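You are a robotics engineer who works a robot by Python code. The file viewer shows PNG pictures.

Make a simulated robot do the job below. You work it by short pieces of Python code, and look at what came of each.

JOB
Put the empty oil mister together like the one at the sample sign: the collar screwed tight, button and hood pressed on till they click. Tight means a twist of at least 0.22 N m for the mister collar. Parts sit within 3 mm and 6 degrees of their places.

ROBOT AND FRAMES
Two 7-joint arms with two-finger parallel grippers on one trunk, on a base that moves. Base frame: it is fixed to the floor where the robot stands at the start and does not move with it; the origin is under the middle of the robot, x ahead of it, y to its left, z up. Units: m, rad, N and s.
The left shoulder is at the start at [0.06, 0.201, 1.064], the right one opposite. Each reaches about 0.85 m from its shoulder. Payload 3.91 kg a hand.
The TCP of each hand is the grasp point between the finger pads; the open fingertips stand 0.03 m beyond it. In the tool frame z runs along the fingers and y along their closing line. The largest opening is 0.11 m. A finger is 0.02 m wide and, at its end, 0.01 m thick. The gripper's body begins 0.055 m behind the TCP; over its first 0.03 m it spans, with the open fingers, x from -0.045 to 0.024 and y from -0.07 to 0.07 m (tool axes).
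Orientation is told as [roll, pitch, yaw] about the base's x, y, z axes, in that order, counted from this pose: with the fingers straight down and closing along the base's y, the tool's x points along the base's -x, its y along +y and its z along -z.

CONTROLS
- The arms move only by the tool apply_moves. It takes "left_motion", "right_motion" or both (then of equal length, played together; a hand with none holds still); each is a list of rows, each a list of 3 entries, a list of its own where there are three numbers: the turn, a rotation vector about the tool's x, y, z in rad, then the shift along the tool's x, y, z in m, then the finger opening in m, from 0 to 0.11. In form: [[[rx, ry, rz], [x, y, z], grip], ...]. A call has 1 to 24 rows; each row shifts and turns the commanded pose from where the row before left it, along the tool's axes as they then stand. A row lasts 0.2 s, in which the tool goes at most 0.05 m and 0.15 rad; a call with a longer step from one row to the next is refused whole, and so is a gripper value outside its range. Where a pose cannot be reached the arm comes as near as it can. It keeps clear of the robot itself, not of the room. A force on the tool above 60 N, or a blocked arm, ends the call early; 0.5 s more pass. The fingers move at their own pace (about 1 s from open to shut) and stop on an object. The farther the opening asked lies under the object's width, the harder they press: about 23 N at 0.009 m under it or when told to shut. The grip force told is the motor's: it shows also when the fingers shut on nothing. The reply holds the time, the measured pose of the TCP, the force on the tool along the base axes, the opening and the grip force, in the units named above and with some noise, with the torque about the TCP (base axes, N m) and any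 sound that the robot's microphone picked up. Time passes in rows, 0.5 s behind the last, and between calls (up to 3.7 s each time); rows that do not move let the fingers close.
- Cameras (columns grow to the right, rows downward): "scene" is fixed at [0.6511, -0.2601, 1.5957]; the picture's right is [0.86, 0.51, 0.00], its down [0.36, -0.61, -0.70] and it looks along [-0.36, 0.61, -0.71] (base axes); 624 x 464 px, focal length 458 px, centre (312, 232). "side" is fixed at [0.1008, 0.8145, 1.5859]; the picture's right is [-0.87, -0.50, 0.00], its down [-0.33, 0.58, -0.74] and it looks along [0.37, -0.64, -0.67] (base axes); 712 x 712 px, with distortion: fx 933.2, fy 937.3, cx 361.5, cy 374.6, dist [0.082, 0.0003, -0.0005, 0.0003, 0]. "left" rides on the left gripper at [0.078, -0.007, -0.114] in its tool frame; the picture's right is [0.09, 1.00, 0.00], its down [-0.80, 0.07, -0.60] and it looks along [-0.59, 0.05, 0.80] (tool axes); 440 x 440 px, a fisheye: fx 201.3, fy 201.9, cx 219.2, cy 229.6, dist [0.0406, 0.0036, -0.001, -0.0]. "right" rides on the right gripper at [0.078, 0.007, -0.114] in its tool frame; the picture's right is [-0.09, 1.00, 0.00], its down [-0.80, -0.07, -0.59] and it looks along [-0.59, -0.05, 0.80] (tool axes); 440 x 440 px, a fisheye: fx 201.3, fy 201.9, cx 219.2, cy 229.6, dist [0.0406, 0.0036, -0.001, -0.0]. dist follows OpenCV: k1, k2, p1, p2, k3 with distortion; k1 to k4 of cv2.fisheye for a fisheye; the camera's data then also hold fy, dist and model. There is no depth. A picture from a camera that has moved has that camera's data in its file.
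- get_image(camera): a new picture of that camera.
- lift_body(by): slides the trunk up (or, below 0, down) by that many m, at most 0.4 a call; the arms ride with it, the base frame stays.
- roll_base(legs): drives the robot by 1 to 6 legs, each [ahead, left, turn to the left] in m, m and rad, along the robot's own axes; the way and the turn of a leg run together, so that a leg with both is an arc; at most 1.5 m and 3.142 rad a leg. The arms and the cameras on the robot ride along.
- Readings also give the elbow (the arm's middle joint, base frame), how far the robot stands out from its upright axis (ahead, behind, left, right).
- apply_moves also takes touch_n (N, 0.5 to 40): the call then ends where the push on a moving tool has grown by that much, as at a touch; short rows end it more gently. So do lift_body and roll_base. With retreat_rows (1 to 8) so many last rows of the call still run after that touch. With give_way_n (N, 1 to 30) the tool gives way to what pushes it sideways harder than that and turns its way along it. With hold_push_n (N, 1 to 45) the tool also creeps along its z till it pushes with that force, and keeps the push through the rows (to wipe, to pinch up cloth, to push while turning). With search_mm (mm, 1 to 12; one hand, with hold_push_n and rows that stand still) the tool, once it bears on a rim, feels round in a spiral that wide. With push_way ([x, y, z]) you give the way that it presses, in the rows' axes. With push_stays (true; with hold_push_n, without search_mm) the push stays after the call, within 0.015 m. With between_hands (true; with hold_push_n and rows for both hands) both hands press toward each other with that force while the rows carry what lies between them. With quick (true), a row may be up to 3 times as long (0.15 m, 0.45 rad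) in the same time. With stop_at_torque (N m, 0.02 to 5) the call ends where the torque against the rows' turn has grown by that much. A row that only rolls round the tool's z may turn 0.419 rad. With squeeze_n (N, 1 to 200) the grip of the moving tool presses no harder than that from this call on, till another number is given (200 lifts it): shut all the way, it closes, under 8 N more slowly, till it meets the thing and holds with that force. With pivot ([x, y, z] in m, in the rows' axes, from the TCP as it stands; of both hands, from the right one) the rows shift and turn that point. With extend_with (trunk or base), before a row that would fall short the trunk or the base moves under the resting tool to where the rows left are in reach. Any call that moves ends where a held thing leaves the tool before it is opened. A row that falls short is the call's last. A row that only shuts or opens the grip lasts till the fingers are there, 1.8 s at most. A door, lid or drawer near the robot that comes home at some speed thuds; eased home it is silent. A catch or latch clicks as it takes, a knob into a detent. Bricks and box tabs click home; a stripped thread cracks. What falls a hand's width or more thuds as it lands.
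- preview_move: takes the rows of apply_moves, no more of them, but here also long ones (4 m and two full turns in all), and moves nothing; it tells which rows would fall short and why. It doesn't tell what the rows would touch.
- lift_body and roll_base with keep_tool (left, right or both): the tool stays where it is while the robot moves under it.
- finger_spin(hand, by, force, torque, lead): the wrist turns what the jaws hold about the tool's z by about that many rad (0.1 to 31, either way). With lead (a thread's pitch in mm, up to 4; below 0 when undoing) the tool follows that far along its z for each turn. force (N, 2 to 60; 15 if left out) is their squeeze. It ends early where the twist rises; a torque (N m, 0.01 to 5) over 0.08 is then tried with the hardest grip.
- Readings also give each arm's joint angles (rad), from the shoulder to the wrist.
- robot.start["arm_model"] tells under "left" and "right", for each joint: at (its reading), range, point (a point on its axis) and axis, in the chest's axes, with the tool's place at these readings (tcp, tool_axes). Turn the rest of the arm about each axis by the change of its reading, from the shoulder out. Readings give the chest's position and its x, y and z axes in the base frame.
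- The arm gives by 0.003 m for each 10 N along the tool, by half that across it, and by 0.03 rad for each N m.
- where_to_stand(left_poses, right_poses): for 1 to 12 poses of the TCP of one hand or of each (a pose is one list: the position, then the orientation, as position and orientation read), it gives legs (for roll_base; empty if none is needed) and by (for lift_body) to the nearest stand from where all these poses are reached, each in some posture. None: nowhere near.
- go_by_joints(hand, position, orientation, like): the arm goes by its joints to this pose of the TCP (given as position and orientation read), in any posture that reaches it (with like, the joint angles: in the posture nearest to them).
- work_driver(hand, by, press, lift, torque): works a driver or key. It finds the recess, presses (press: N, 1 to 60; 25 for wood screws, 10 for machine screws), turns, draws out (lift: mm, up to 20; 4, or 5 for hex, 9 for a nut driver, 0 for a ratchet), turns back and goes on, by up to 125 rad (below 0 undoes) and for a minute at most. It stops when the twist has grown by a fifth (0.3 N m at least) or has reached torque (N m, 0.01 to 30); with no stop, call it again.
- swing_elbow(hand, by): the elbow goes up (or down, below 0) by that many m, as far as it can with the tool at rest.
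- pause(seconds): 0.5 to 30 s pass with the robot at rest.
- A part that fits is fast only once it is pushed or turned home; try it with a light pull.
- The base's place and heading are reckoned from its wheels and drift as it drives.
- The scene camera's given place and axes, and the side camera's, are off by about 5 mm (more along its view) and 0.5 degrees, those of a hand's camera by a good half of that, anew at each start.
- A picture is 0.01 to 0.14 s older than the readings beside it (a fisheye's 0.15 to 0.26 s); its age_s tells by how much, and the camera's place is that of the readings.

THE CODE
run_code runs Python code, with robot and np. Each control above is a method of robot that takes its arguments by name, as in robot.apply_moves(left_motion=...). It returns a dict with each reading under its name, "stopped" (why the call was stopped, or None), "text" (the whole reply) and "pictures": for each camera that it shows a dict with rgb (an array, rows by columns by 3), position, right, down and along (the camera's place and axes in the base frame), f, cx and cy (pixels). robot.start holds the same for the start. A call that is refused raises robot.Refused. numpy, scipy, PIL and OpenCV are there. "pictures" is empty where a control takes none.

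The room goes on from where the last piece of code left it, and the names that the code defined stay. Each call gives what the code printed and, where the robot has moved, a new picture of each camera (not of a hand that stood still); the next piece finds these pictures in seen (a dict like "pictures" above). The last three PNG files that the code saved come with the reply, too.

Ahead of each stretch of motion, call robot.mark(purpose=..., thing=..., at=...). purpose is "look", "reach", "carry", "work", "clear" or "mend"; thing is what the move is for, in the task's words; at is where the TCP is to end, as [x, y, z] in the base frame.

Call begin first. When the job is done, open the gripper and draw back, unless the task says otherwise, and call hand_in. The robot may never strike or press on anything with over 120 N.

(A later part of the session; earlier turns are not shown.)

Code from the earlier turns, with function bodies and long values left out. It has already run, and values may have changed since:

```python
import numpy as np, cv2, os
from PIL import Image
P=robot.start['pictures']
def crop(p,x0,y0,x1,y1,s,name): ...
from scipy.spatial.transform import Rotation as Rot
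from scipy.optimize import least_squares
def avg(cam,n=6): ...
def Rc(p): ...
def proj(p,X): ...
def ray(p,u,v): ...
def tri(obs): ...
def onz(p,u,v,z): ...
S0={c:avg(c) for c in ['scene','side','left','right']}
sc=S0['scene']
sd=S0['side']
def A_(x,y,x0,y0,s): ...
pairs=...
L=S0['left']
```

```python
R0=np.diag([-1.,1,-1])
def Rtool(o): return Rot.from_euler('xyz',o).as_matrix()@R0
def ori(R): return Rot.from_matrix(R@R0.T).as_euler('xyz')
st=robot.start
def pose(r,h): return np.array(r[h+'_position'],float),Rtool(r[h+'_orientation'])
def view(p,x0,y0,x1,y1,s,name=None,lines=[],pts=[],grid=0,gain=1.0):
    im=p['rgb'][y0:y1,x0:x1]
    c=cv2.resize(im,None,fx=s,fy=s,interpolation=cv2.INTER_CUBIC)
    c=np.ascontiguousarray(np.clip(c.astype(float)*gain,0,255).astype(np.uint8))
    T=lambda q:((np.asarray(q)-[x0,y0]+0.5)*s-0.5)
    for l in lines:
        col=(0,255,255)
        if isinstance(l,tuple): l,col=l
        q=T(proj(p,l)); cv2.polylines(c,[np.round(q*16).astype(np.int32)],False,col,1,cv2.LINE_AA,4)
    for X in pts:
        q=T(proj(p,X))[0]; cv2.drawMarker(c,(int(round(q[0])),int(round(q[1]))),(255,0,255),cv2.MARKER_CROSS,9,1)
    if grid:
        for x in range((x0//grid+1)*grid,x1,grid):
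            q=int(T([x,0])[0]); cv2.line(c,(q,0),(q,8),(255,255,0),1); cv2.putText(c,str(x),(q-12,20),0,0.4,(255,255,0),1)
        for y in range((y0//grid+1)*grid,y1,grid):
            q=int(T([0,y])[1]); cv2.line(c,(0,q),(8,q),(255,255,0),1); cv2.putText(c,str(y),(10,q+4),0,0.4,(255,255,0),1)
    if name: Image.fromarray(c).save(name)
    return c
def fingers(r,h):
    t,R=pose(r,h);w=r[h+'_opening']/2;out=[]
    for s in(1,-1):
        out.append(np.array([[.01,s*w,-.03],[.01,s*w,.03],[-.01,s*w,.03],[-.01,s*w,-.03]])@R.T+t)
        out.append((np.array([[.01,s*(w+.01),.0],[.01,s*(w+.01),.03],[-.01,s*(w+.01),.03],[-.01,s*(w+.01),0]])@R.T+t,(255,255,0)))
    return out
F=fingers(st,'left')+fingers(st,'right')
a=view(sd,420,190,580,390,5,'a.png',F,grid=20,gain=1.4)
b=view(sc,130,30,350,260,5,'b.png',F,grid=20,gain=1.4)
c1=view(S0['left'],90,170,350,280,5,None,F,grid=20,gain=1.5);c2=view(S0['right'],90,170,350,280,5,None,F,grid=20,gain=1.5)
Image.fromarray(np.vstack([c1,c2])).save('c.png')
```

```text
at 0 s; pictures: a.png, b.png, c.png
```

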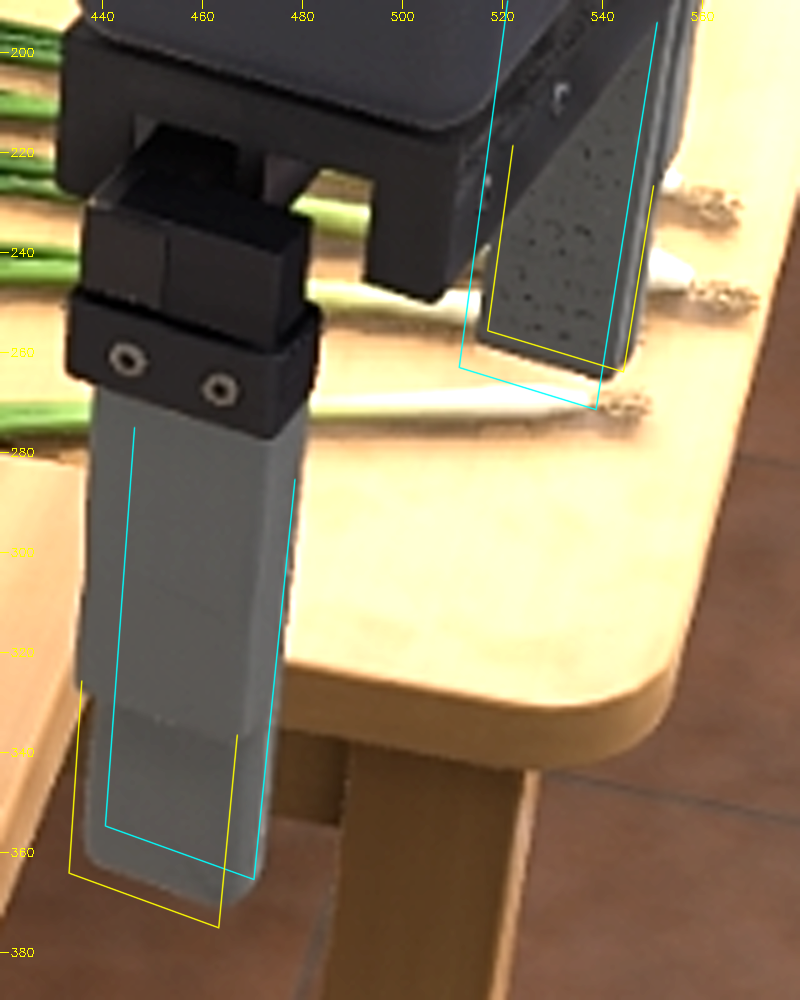

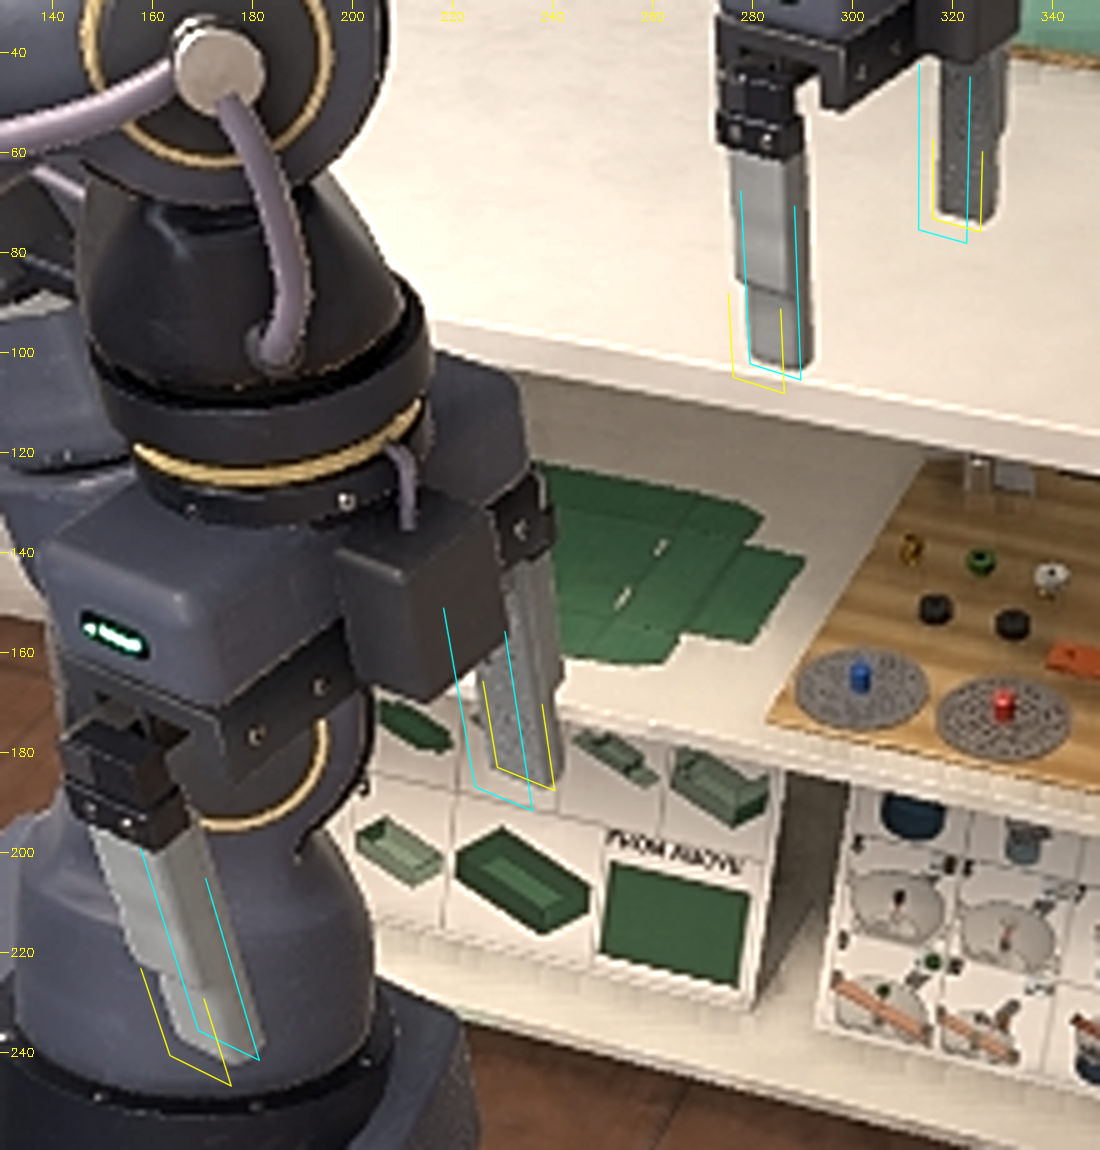

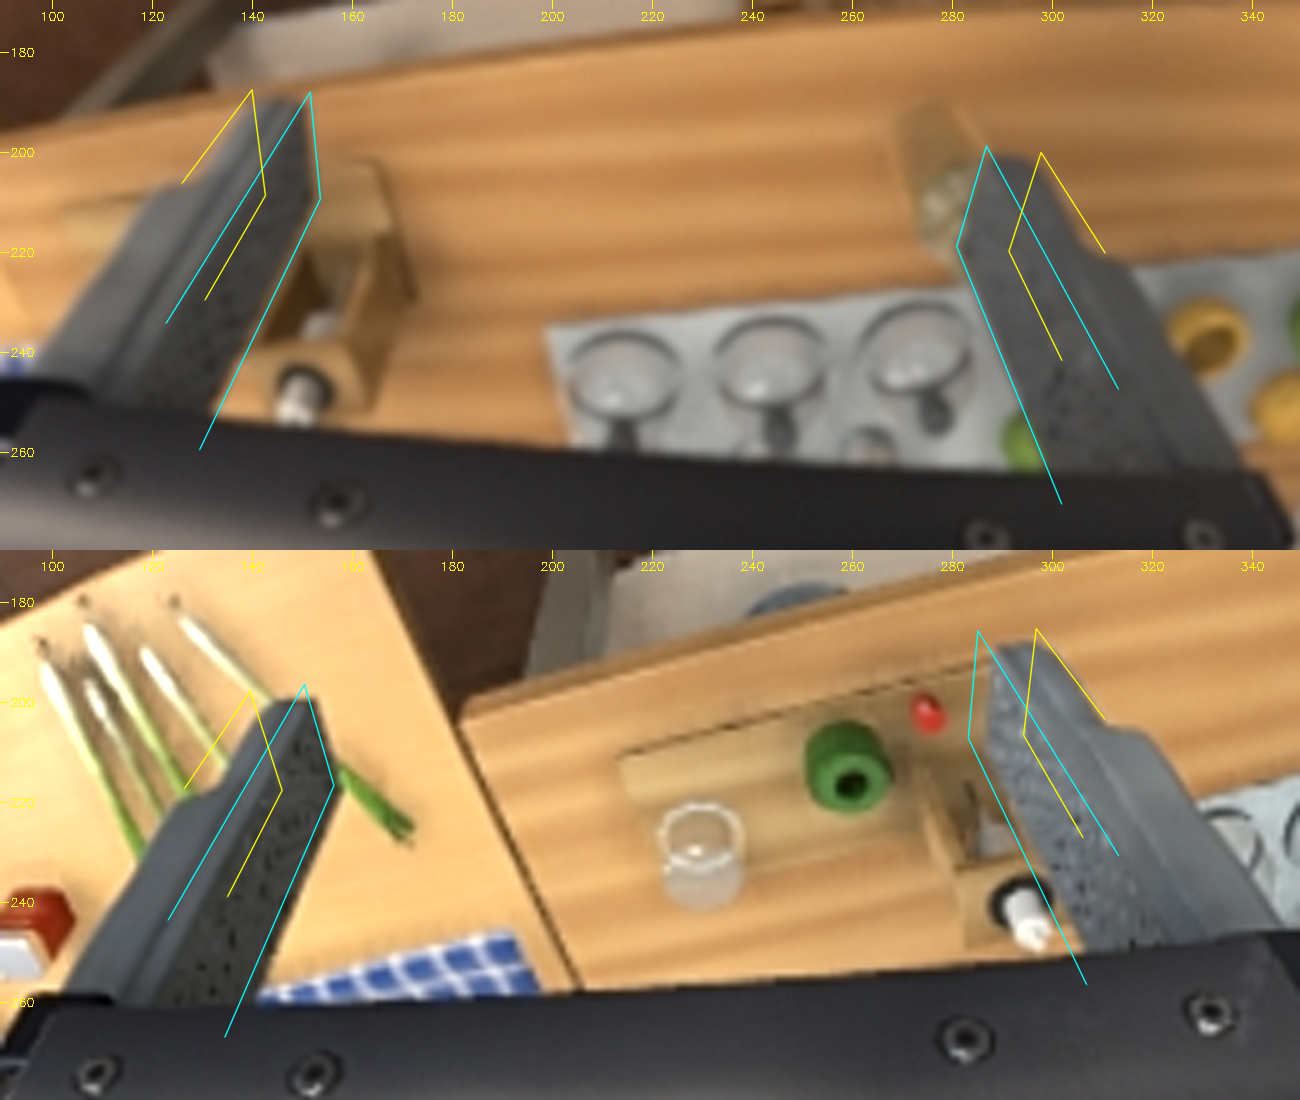

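```python
AM=st['arm_model']
def fk(h,q):
    m=AM[h];R=np.eye(3);t=np.zeros(3);pts=[]
    for i in range(7):
        p=np.array(m['point'][i]);a=np.array(m['axis'][i]);a/=np.linalg.norm(a)
        pts.append(R@p+t)
        Ri=Rot.from_rotvec(a*(q[i]-m['at'][i])).as_matrix()
        t=R@(p-Ri@p)+t;R=R@Ri
    return R@np.array(m['tcp'])+t,R@np.array(m['tool_axes']).T,np.array(pts)
def Rz(a): return Rot.from_euler('z',a).as_matrix()
def ik(h,X,R,stand,q0=None,w=0.003):
    x,y,hd,z=stand;C=np.array([x,y,z]);Rb=Rz(hd)
    Xl=Rb.T@(np.array(X)-C);Rl=Rb.T@R
    rg=np.array(AM[h]['range']);q0=np.array(AM[h]['at'] if q0 is None else q0)
    mid=rg.mean(1);hf=(rg[:,1]-rg[:,0])/2
    def f(q):
        p,Rq,_=fk(h,q)
        return np.r_[p-Xl,0.3*Rot.from_matrix(Rq@Rl.T).as_rotvec(),w*(q-q0),0.004*((q-mid)/hf)**6]
    s=least_squares(f,np.clip(q0,rg[:,0]+.01,rg[:,1]-.01),bounds=(rg[:,0],rg[:,1]))
    return s.x,np.linalg.norm(s.fun[:6]),fk(h,s.x)[2]@Rb.T+C
def Rside(az,tilt,camtop=True):
    z=np.array([np.cos(az)*np.cos(tilt),np.sin(az)*np.cos(tilt),-np.sin(tilt)])
    up=np.array([0,0,1.]);x=up-z*(up@z);x/=np.linalg.norm(x)
    if not camtop:x=-x
    return np.c_[x,np.cross(z,x),z]
from scipy.spatial.transform import Slerp
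def ikpath(h,X0,Ra,X1,Rb,stand,q,n=12):
    sl=Slerp([0,1],Rot.from_matrix([Ra,Rb]));e=0
    for s in np.linspace(0,1,n+1)[1:]:
        q,er,pts=ik(h,np.array(X0)*(1-s)+np.array(X1)*s,sl(s).as_matrix(),stand,q);e=max(e,er)
    return q,e,pts
np.set_printoptions(precision=4,suppress=True,linewidth=160)
d=np.radians
B=np.array([0.426,0.534,0.92])
for stand in [(0.02,0.26,d(12),1.064),(0.02,0.26,d(25),1.064),(0.05,0.2,d(30),1.064),(0.05,0.2,d(30),1.13),(0.08,0.15,d(35),1.064)]:
    print('stand',stand)
    x,y,hd,z=stand
    for az in (-10,12,35):
      for top in (True,False):
        best=None
        for q0 in ([0.9,-.36,.49,1.58,-.15,1.7,-.46],[0.9,.3,.9,2,-1.5,1.,2],[0.9,.3,.9,2,-1.5,1.,-2],[1.2,.6,1.2,2,1.5,-1.,0]):
            q,e,pts=ik('left',B,Rside(d(az),d(12),top),stand,q0)
            if best is None or e<best[1]-1e-3: best=(q,e,pts)
        print(' L',az,top,best[0].round(2),round(best[1],4),best[2][3].round(2))
    for n,X in {'bottle lo':[.426,.534,1.0],'bottle hi':[.426,.534,1.14],'pump hi':[.538,.206,1.14],'hood':[.562,.052,.92]}.items():
        q,e,pts=ik('right',X,Rtool([0,0,d(-78)]),stand)
        print(' R',n,q.round(2),round(e,4),pts[3].round(2))
```

```text
stand (0.02, 0.26, np.float64(0.20943951023931956), 1.064)
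 L -10 True [ 0.61  0.82  0.22  2.39  2.45  1.18 -0.5 ] 0.0003 [0.19 0.72 1.23]
 L -10 False [ 1.07  1.    0.72  2.39 -0.61 -0.91 -0.91] 0.0002 [0.11 0.79 1.15]
 L 12 True [ 0.96  1.31  0.85  2.45 -0.25 -1.49  1.86] 0.0002 [0.16 0.78 1.05]
 L 12 False [ 0.56  1.02  0.45  2.45 -0.14 -1.58 -0.78] 0.0003 [0.23 0.72 1.18]
 L 35 True [-0.21  1.03  0.04  2.35 -2.45  1.71 -0.2 ] 0.0002 [0.31 0.53 1.25]
 L 35 False [ 2.   -1.44  2.28  2.35  0.84 -0.94  0.56] 0.0005 [0.23 0.23 1.21]
 R bottle lo [-1.04  1.15 -0.52  1.01  0.23  1.31  2.23] 0.0001 [0.23 0.3  1.29]
 R bottle hi [-0.99  1.09 -0.44  0.62  0.12  1.72  2.3 ] 0.0002 [0.24 0.28 1.3 ]
 R pump hi [-0.73  0.54 -0.7   1.29 -0.02  1.47  1.68] 0.0 [0.24 0.11 1.38]
 R hood [-0.29  0.69 -0.71  1.63  0.13  0.86  1.21] 0.0 [0.33 0.09 1.33]
stand (0.02, 0.26, np.float64(0.4363323129985824), 1.064)
 L -10 True [ 0.33  0.91  0.24  2.26  2.53  1.06 -0.48] 0.0003 [0.15 0.71 1.23]
 L -10 False [ 0.73  1.08  0.69  2.26 -0.52 -0.84 -0.91] 0.0002 [0.09 0.78 1.15]
 L 12 True [ 0.65  1.34  0.83  2.31 -0.16 -1.39  1.89] 0.0002 [0.14 0.77 1.07]
 L 12 False [ 0.27  1.08  0.44  2.31 -0.07 -1.45 -0.77] 0.0003 [0.19 0.7  1.19]
 L 35 True [-0.35  1.09  0.12  2.2  -2.49  1.61 -0.34] 0.0002 [0.26 0.55 1.25]
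 L 35 False [ 1.86 -1.44  2.32  2.2   0.83 -0.87  0.45] 0.0004 [0.2  0.25 1.22]
 R bottle lo [-0.98  1.   -0.66  1.25  0.26  1.21  2.21] 0.0001 [0.23 0.31 1.32]
 R bottle hi [-0.96  0.89 -0.61  0.94  0.15  1.59  2.3 ] 0.0001 [0.24 0.28 1.34]
 R pump hi [-0.72  0.32 -0.83  1.47 -0.12  1.43  1.73] 0.0 [0.25 0.09 1.39]
 R hood [-0.14  0.54 -0.84  1.78  0.14  0.79  1.13] 0.0001 [0.35 0.1  1.35]
stand (0.05, 0.2, np.float64(0.5235987755982988), 1.064)
 L -10 True [ 0.43  0.86  0.24  2.19  2.27  0.94 -0.33] 0.0002 [0.11 0.67 1.23]
 L -10 False [ 0.92  1.11  0.82  2.19 -0.69 -0.57 -0.87] 0.0002 [0.02 0.74 1.12]
 L 12 True [ 0.75  1.23  0.8   2.3  -0.24 -1.16  1.97] 0.0002 [0.08 0.73 1.1 ]
 L 12 False [ 0.51  1.05  0.53  2.3  -0.25 -1.24 -0.85] 0.0003 [0.13 0.7  1.17]
 L 35 True [-0.25  1.03  0.06  2.25 -2.7   1.56 -0.34] 0.0003 [0.25 0.54 1.25]
 L 35 False [ 1.99 -1.42  2.29  2.25  0.58 -1.03  0.57] 0.0004 [0.25 0.24 1.22]
 R bottle lo [-0.98  1.07 -0.66  1.14  0.29  1.26  2.33] 0.0001 [0.26 0.29 1.3 ]
 R bottle hi [-0.94  0.97 -0.59  0.8   0.18  1.65  2.42] 0.0001 [0.27 0.26 1.32]
 R pump hi [-0.83  0.26 -0.82  1.56 -0.16  1.42  1.93] 0.0001 [0.28 0.04 1.39]
 R hood [-0.29  0.47 -0.93  1.95  0.11  0.71  1.26] 0.0001 [0.36 0.07 1.36]
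stand (0.05, 0.2, np.float64(0.5235987755982988), 1.13)
 L -10 True [ 0.52  1.09  0.24  2.09  2.21  0.98 -0.45] 0.0002 [0.13 0.7  1.23]
 L -10 False [ 1.    1.35  0.78  2.09 -0.83 -0.53 -0.97] 0.0002 [0.01 0.74 1.11]
 L 12 True [ 0.55  1.26  0.44  2.19  2.72  1.3  -0.87] 0.0003 [0.14 0.71 1.17]
 L 12 False [ 0.68  1.33  0.56  2.19 -0.44 -1.24 -1.01] 0.0002 [0.11 0.72 1.14]
 L 35 True [-0.36  1.27 -0.13  2.15 -2.7   1.59 -0.12] 0.0002 [0.3  0.49 1.26]
 L 35 False [-0.06  1.27  0.14  2.15 -2.86  1.7   2.73] 0.0003 [0.27 0.58 1.23]
 R bottle lo [-0.96  1.16 -0.65  1.21  0.34  1.11  2.29] 0.0001 [0.26 0.31 1.34]
 R bottle hi [-0.97  1.   -0.64  1.    0.23  1.45  2.37] 0.0001 [0.26 0.27 1.38]
 R pump hi [-0.81  0.33 -0.88  1.71 -0.1   1.2   1.88] 0.0001 [0.29 0.06 1.46]
 R hood [-0.11  0.62 -0.79  1.97  0.26  0.53  1.13] 0.0001 [0.41 0.09 1.39]
stand (0.08, 0.15, np.float64(0.6108652381980153), 1.064)
 L -10 True [ 0.53  0.85  0.28  2.1   2.03  0.84 -0.17] 0.0002 [0.08 0.64 1.23]
 L -10 False [ 1.08  1.22  0.99  2.1  -0.82 -0.28 -0.86] 0.0001 [-0.04  0.68  1.08]
 L 12 True [ 0.37  0.91  0.28  2.26  2.72  1.15 -0.56] 0.0003 [0.12 0.62 1.22]
 L 12 False [ 0.67  1.03  0.61  2.26 -0.39 -1.03 -0.86] 0.0002 [0.07 0.67 1.17]
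 L 35 True [-0.29  1.   -0.11  2.26 -2.86  1.46 -0.24] 0.0005 [0.24 0.49 1.27]
 L 35 False [ 0.12  1.03  0.31  2.26  0.16 -1.54 -0.6 ] 0.0003 [0.2  0.59 1.22]
 R bottle lo [-0.96  1.13 -0.66  1.04  0.31  1.3   2.43] 0.0001 [0.28 0.27 1.29]
 R bottle hi [-0.9   1.04 -0.57  0.67  0.19  1.7   2.52] 0.0002 [0.3  0.25 1.3 ]
 R pump hi [-0.91  0.21 -0.8   1.62 -0.2   1.41  2.12] 0.0001 [ 0.31 -0.01  1.39]
 R hood [-0.44  0.42 -1.03  2.1   0.08  0.64  1.39] 0.0001 [0.37 0.05 1.37]
at 0 s; pictures: none, as the robot has not moved
```

```python
def circ(c,r,n=60,ax=None):
    a=np.linspace(0,2*np.pi,n+1)
    P_=np.c_[r*np.cos(a),r*np.sin(a),0*a]
    if ax is not None:
        P_=Rot.align_vectors([np.array(ax,float)],[[0,0,1.]])[0].apply(P_)
    return P_+np.array(c)
def model(xy,prof,z0=0,ax=None):
    if ax is None: return [circ([xy[0],xy[1],z0+z],r) for z,r in prof]
    ax=np.array(ax,float);ax/=np.linalg.norm(ax)
    return [circ(np.array([xy[0],xy[1],z0])+ax*z,r,ax=ax) for z,r in prof]
sp=lambda b,z:onz(sd,*A_(*b,240,260,6),z)
pu=sp((283,238),1.0107);bu=sp((638,763),.891);co=sp((620,529),.902);ho=sp((630,170),.9146);bo=onz(sd,*A_(403,308,120,570,7),.9777)
print(pu,bu,co,ho,bo)
Ls=model(pu,[(1.0107,.003),(1.0025,.0085),(.9795,.0085),(.9795,.0155),(.9775,.0155)])+model(bu,[(.891,.0075),(.8735,.0075)])+model(co,[(.902,.0093),(.902,.0185),(.894,.0185),(.894,.022),(.8735,.022)])+model(ho,[(.9146,.0215),(.8735,.0225)])
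view(sd,265,270,375,410,9,'a.png',Ls)
view(sd,120,570,260,712,7,'b.png',model(bo,[(.9777,.0162),(.9777,.013),(.9577,.0162),(.945,.025),(.9,.025)]))
bo2=onz(sc,*A_(188,675,380,60,6),.9777);sa=onz(sc,435.3,143.5,.866)
view(sc,380,60,480,230,6,'c.png',model(bo2,[(.9777,.0162),(.945,.025),(.868,.025)])+model(sa,[(.866,.025),(.96,.022),(.98,.022),(1.021,.0215),(1.017,.0075)]))
rs=[robot.get_image(camera='right') for i in range(5)]
print(rs[0].keys());print([r['pictures']['right']['position'] for r in rs]);print([r.get('right_position') for r in rs],[r.get('t') for r in rs])
```

```text
[0.5353 0.2056 1.0107] [0.4849 0.1768 0.891 ] [0.5142 0.1334 0.902 ] [0.5602 0.0514 0.9146] [0.421  0.5337 0.9777]
dict_keys(['stopped', 'text', 'taken', 'pictures'])
[array([0.2276, 0.0548, 1.333 ]), array([0.2276, 0.0548, 1.333 ]), array([0.2276, 0.0548, 1.333 ]), array([0.2276, 0.0548, 1.333 ]), array([0.2276, 0.0548, 1.333 ])]
[None, None, None, None, None] [None, None, None, None, None]
at 0 s; pictures: a.png, b.png, c.png
```

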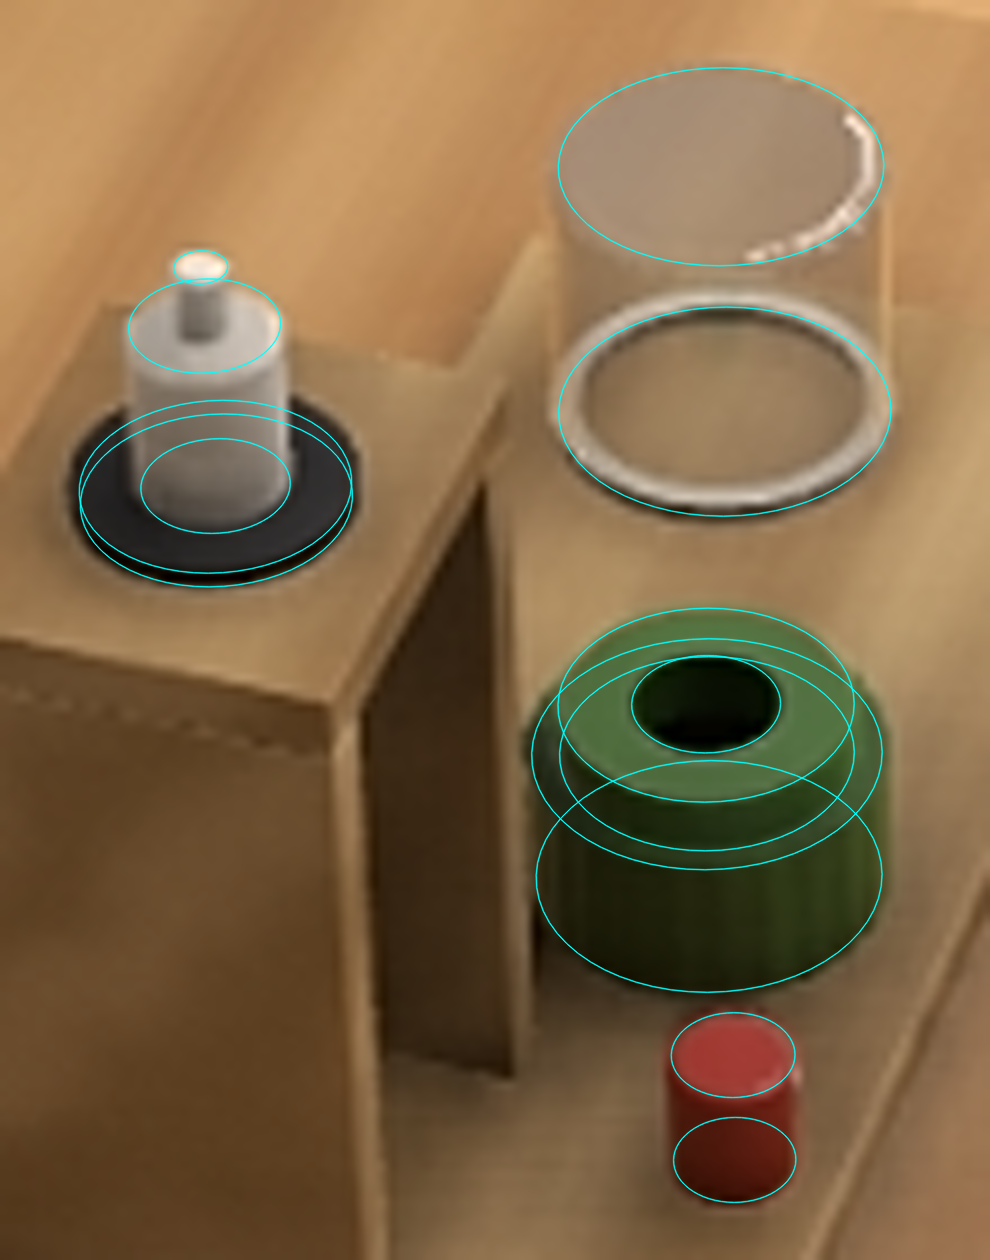

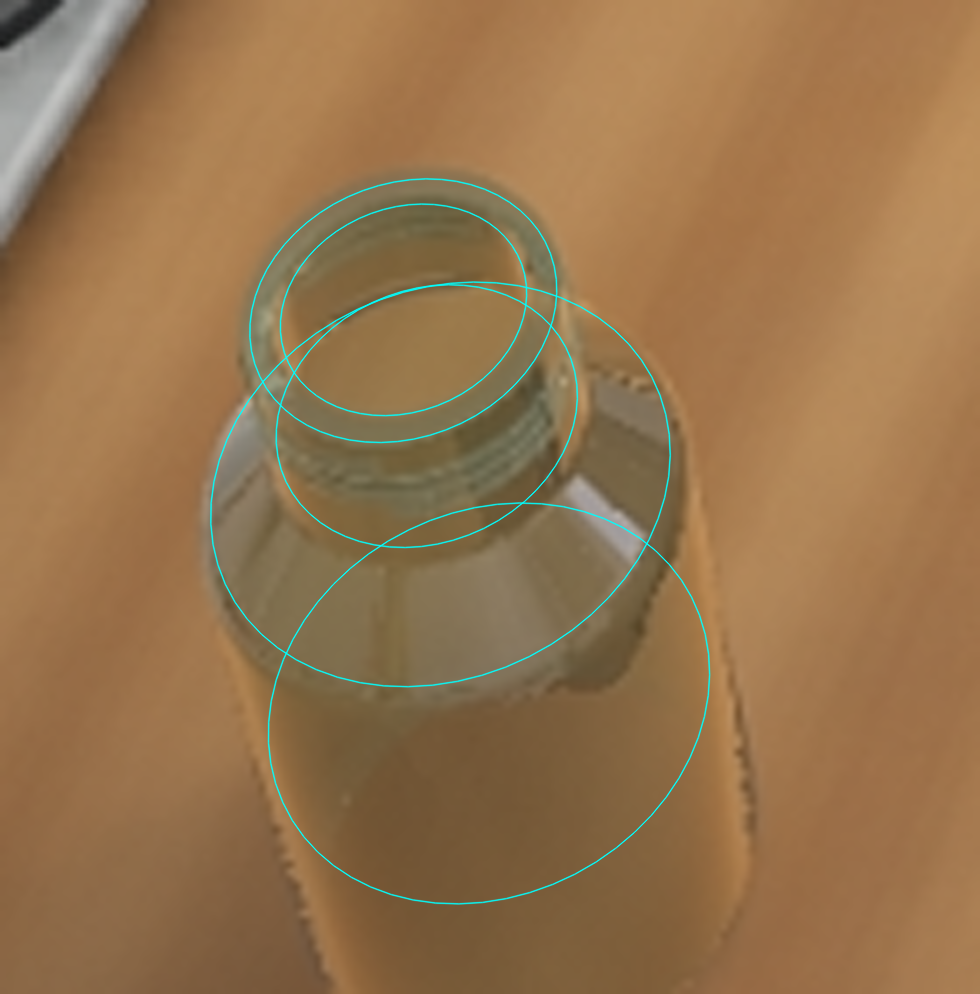

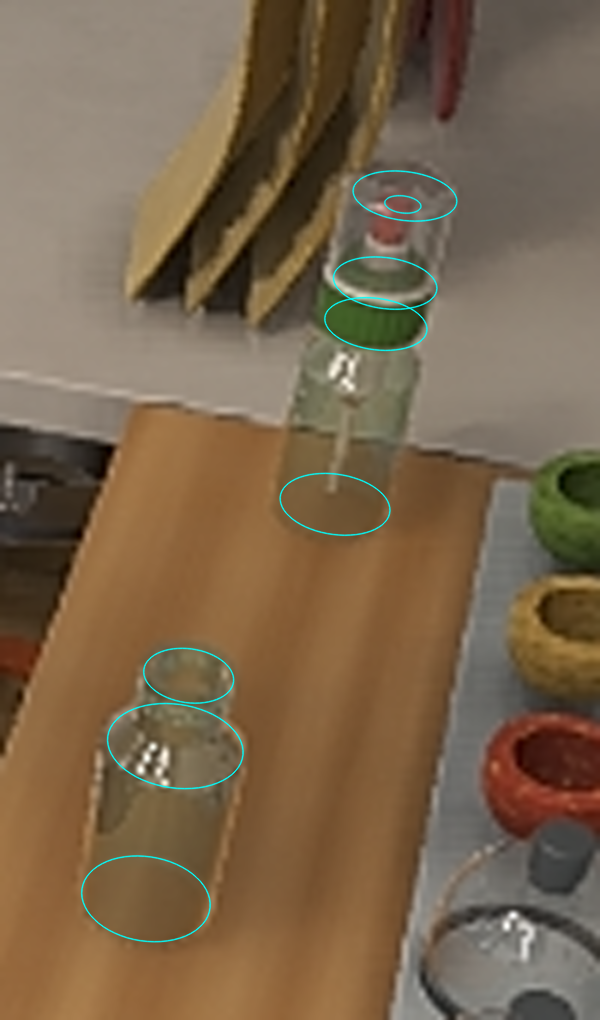

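```python
def show(r):
    print('stopped:',r['stopped'])
    for k in r:
        if k in('pictures','text','stopped','chest axes','stands out') or 'elbow' in k: continue
        print(' ',k,r[k])
robot.mark(purpose='reach',thing='oil mister bottle and its parts',at=[0.117,0.687,1.2385])
r=robot.roll_base(legs=[[0.084,0.2395,0.436]])
print(r['text'])
r1=r
S1={c:avg(c) for c in ['scene','side','left','right']}
```

```text
t: 2.2
left_position: [0.1147, 0.6952, 1.2376]
left_orientation: [-0.002, 0.001, 0.44]
left_force: [0.4, -0.4, -0.3]
left_moment: [0.0, -0.01, -0.03]
left_opening: 0.1102
left_grasp_force: 0.0
left_joint angles: [0.895, -0.358, 0.489, 1.576, -0.155, 1.737, -0.457]
left_elbow: [-0.0798, 0.4541, 1.3926]
right_position: [0.2849, 0.4297, 1.2175]
right_orientation: [-0.002, 0.002, 0.437]
right_force: [0.9, 0.0, 1.6]
right_moment: [0.02, -0.01, 0.01]
right_opening: 0.11
right_grasp_force: 0.0
right_joint angles: [-1.147, 0.391, -0.25, 1.384, -0.12, 1.656, 0.909]
right_elbow: [0.214, 0.1252, 1.3967]
trunk travel left (down, up): [-0.508, 0.082]
robot x, y, heading: [0.028, 0.2582, 0.437]
stands out: [0.358, 0.287, 0.431, 0.293]
chest position: [0.0299, 0.259, 1.0638]
chest axes: [[0.906, 0.4232, -0.0008], [-0.4232, 0.906, -0.0011], [0.0003, 0.0013, 1.0]]
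at 2 s; pictures: scene, right, left, side
```

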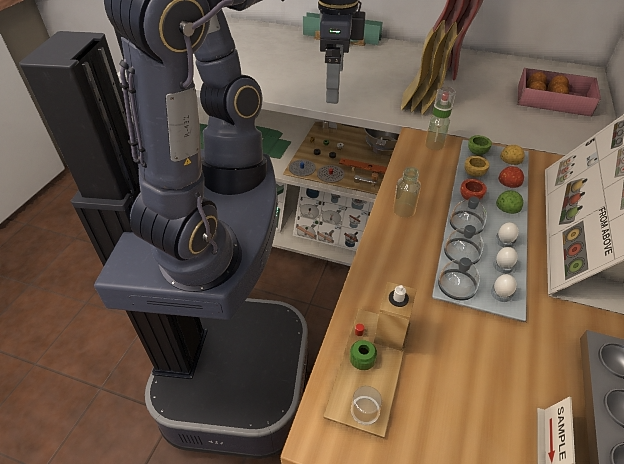

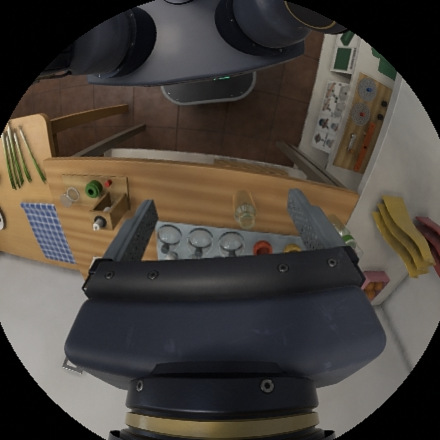

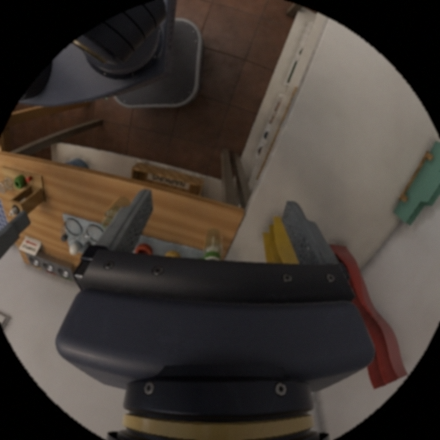

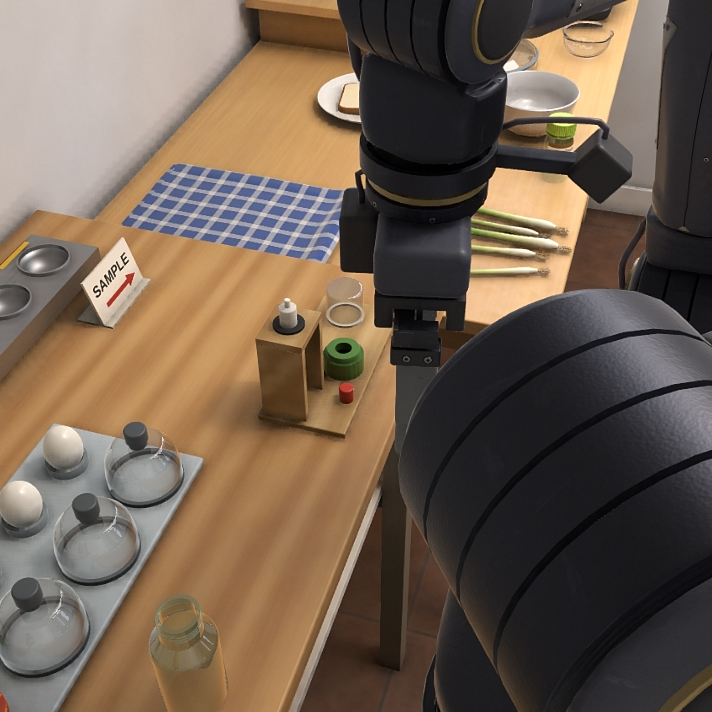

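```python
W={'stem':[0.5377,0.2062,1.0107],'button':[0.4873,0.1778,0.882],'collar':[0.5162,0.1344,0.9022],'hoodb':[0.5621,0.0525,0.8753],'tray1':[0.5093,0.0111,0.8736],'tray2':[0.4625,0.2245,0.8724],'neck':[0.426,0.5338,0.9777],'eggc':[0.5734,0.3265,0.8724]}
view(S1['right'],40,150,280,260,6,'a.png',pts=W.values(),grid=20,gain=1.4)
view(S0['right'],200,150,440,260,6,'b.png',pts=W.values(),grid=20,gain=1.4)
c1=view(S1['left'],0,150,240,260,6,None,pts=W.values(),grid=20,gain=1.5);c2=view(S0['left'],100,170,340,270,6,None,pts=W.values(),grid=20,gain=1.5)
Image.fromarray(np.vstack([c1,c2])).save('c.png')
```

```text
at 2 s; pictures: a.png, b.png, c.png
```

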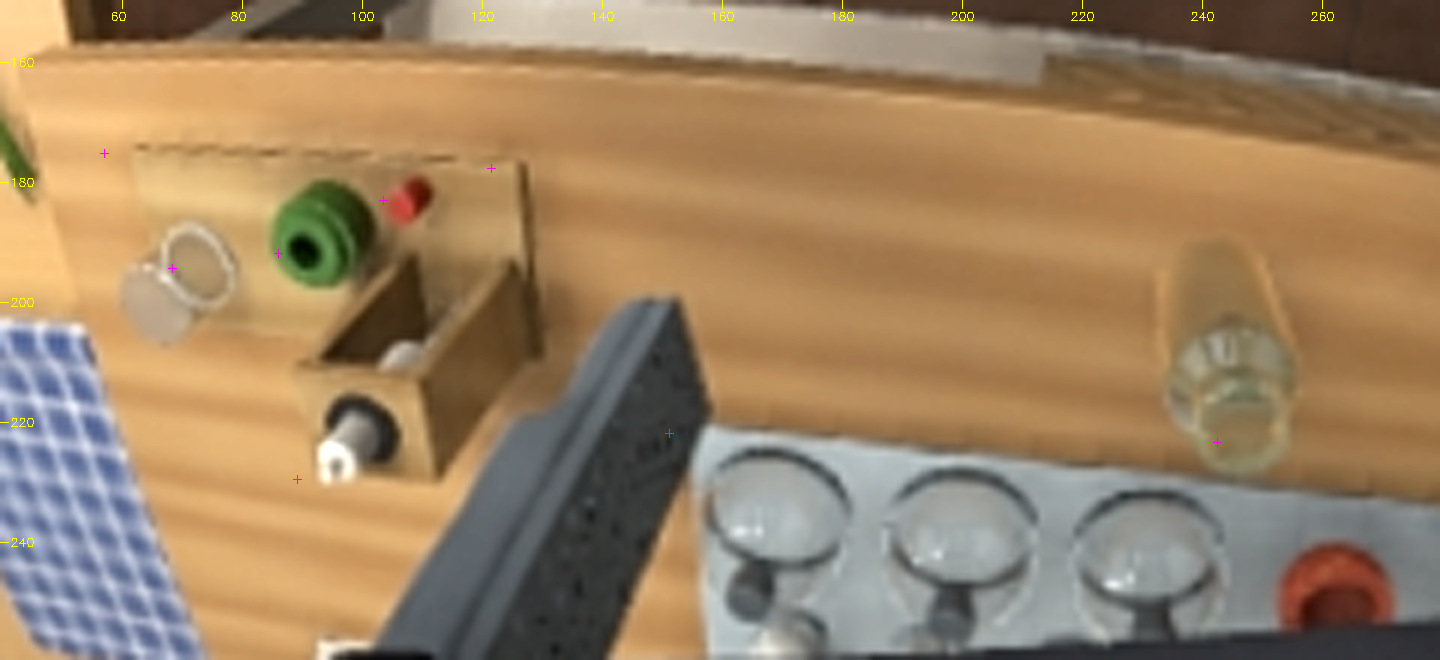

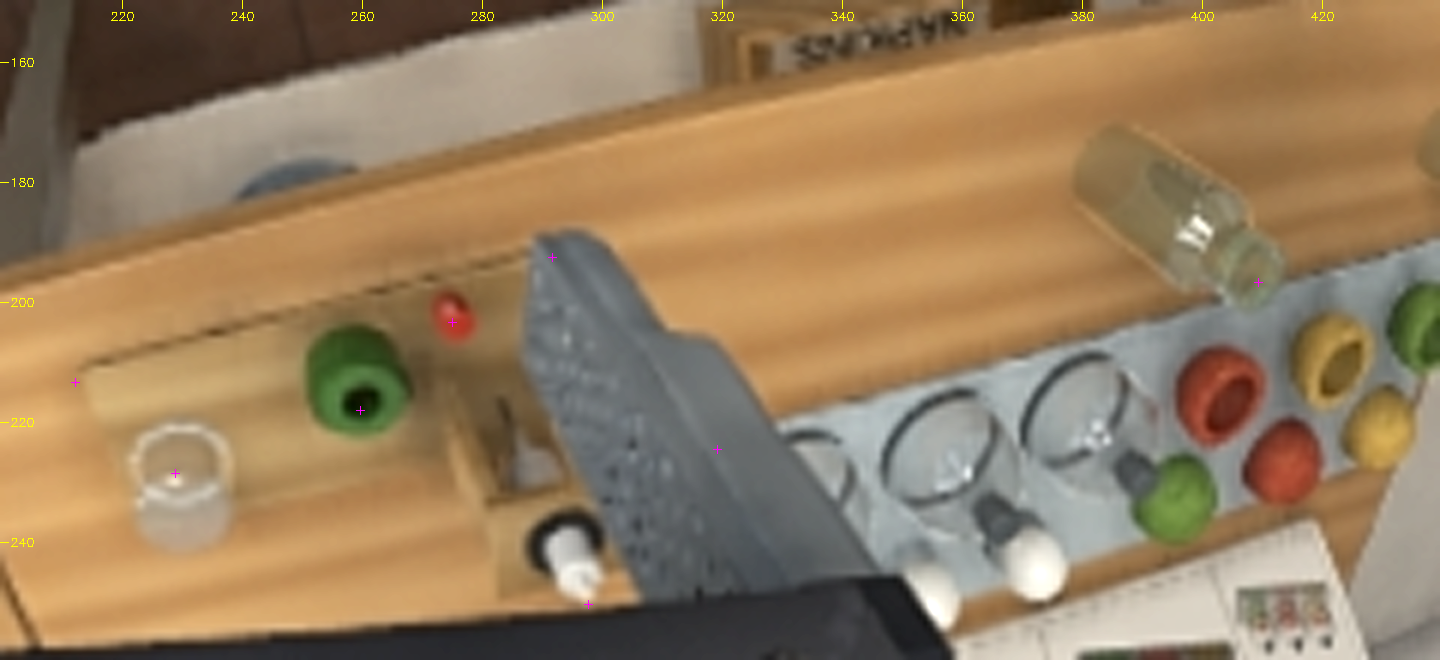

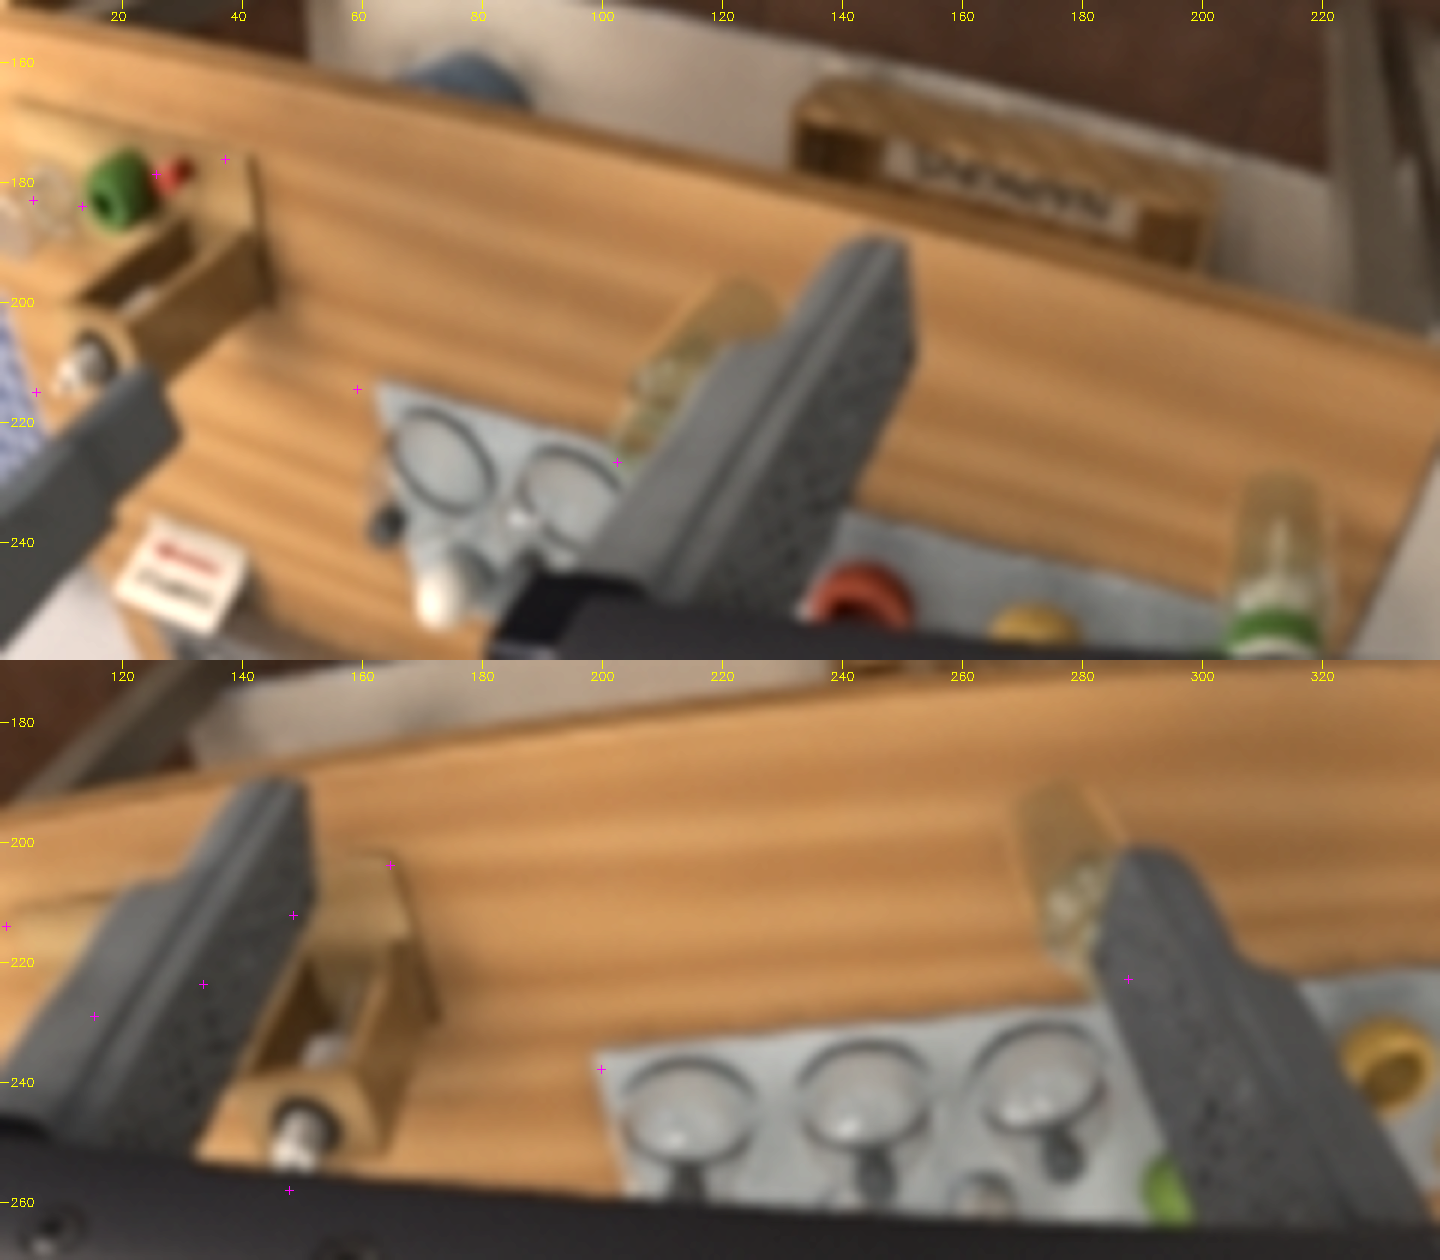

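```python
def darkc(p,u,v,r=2.2):
    g=cv2.resize(p['rgb'].astype(np.float32).mean(2),None,fx=8,fy=8,interpolation=cv2.INTER_CUBIC)
    g=cv2.GaussianBlur(g,(0,0),8)-cv2.GaussianBlur(g,(0,0),20)
    x,y=int((u+.5)*8),int((v+.5)*8);k=int(r*8)
    w=g[y-k:y+k+1,x-k:x+k+1];j,i=np.unravel_index(w.argmin(),w.shape)
    return ((x-k+i+.5)/8-.5,(y-k+j+.5)/8-.5)
scr={'right':[A_(97,528,90,170,5),A_(314,527,90,170,5),A_(967,490,90,170,5),A_(1211,464,90,170,5),(139.5,386),(267,385.5)],
'left':[A_(93,475,90,170,5),A_(337,503,90,170,5),A_(987,540,90,170,5),A_(1203,540,90,170,5),A_(372,971,0,0,2.5),A_(702,973,0,0,2.5)]}
for h in scr:
    scr[h]=[np.mean([darkc(S[h],*q) for S in(S0,S1)],0) for q in scr[h]];print(h,np.array(scr[h]).round(2).tolist())
PIC={}  # name -> (pic, cam, old frame?, tool pose)
def addpic(n,p,cam,old=False,r=None): PIC[n]=(p,cam,old,pose(r,cam) if r is not None else None)
addpic('sc',sc,'scene',True);addpic('sd',sd,'side',True)
addpic('L0',S0['left'],'left',True,st);addpic('R0',S0['right'],'right',True,st);addpic('L1',S1['left'],'left',False,r1);addpic('R1',S1['right'],'right',False,r1)
for n in('L0','R0','L1','R1'):
    p,c,o,(t,R)=PIC[n];print(n,R.T@(p['position']-t),(Rc(p)@R).round(4).tolist())
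c1=view(S1['side'],330,180,520,400,5,'a.png',fingers(r1,'right'),grid=20,gain=1.6)
c1=view(S1['scene'],310,0,370,110,8,'b.png',fingers(r1,'left'),grid=20,gain=1.6)
c1=view(sd,490,120,600,240,8,'c.png',grid=20,gain=2)
```

```text
right [[108.75, 274.06], [152.31, 274.25], [282.69, 267.19], [331.81, 261.81], [138.81, 385.19], [267.06, 385.69]]
left [[108.0, 264.12], [157.06, 269.94], [286.81, 277.06], [330.5, 277.25], [148.19, 387.81], [280.62, 388.62]]
L0 [ 0.0795 -0.0065 -0.113 ] [[0.087, 0.9962, 0.0024], [-0.7991, 0.0713, -0.5969], [-0.5949, 0.05, 0.8023]]
R0 [ 0.0774  0.0081 -0.1145] [[-0.087, 0.9962, 0.0007], [-0.8016, -0.0696, -0.5939], [-0.5915, -0.0522, 0.8046]]
L1 [ 0.0775 -0.007  -0.1132] [[0.0865, 0.9962, -0.0], [-0.8015, 0.0697, -0.5939], [-0.5917, 0.0512, 0.8045]]
R1 [ 0.077   0.007  -0.1152] [[-0.0878, 0.9962, 0.0003], [-0.8002, -0.0703, -0.5958], [-0.5934, -0.0525, 0.8032]]
at 2 s; pictures: a.png, b.png, c.png
```

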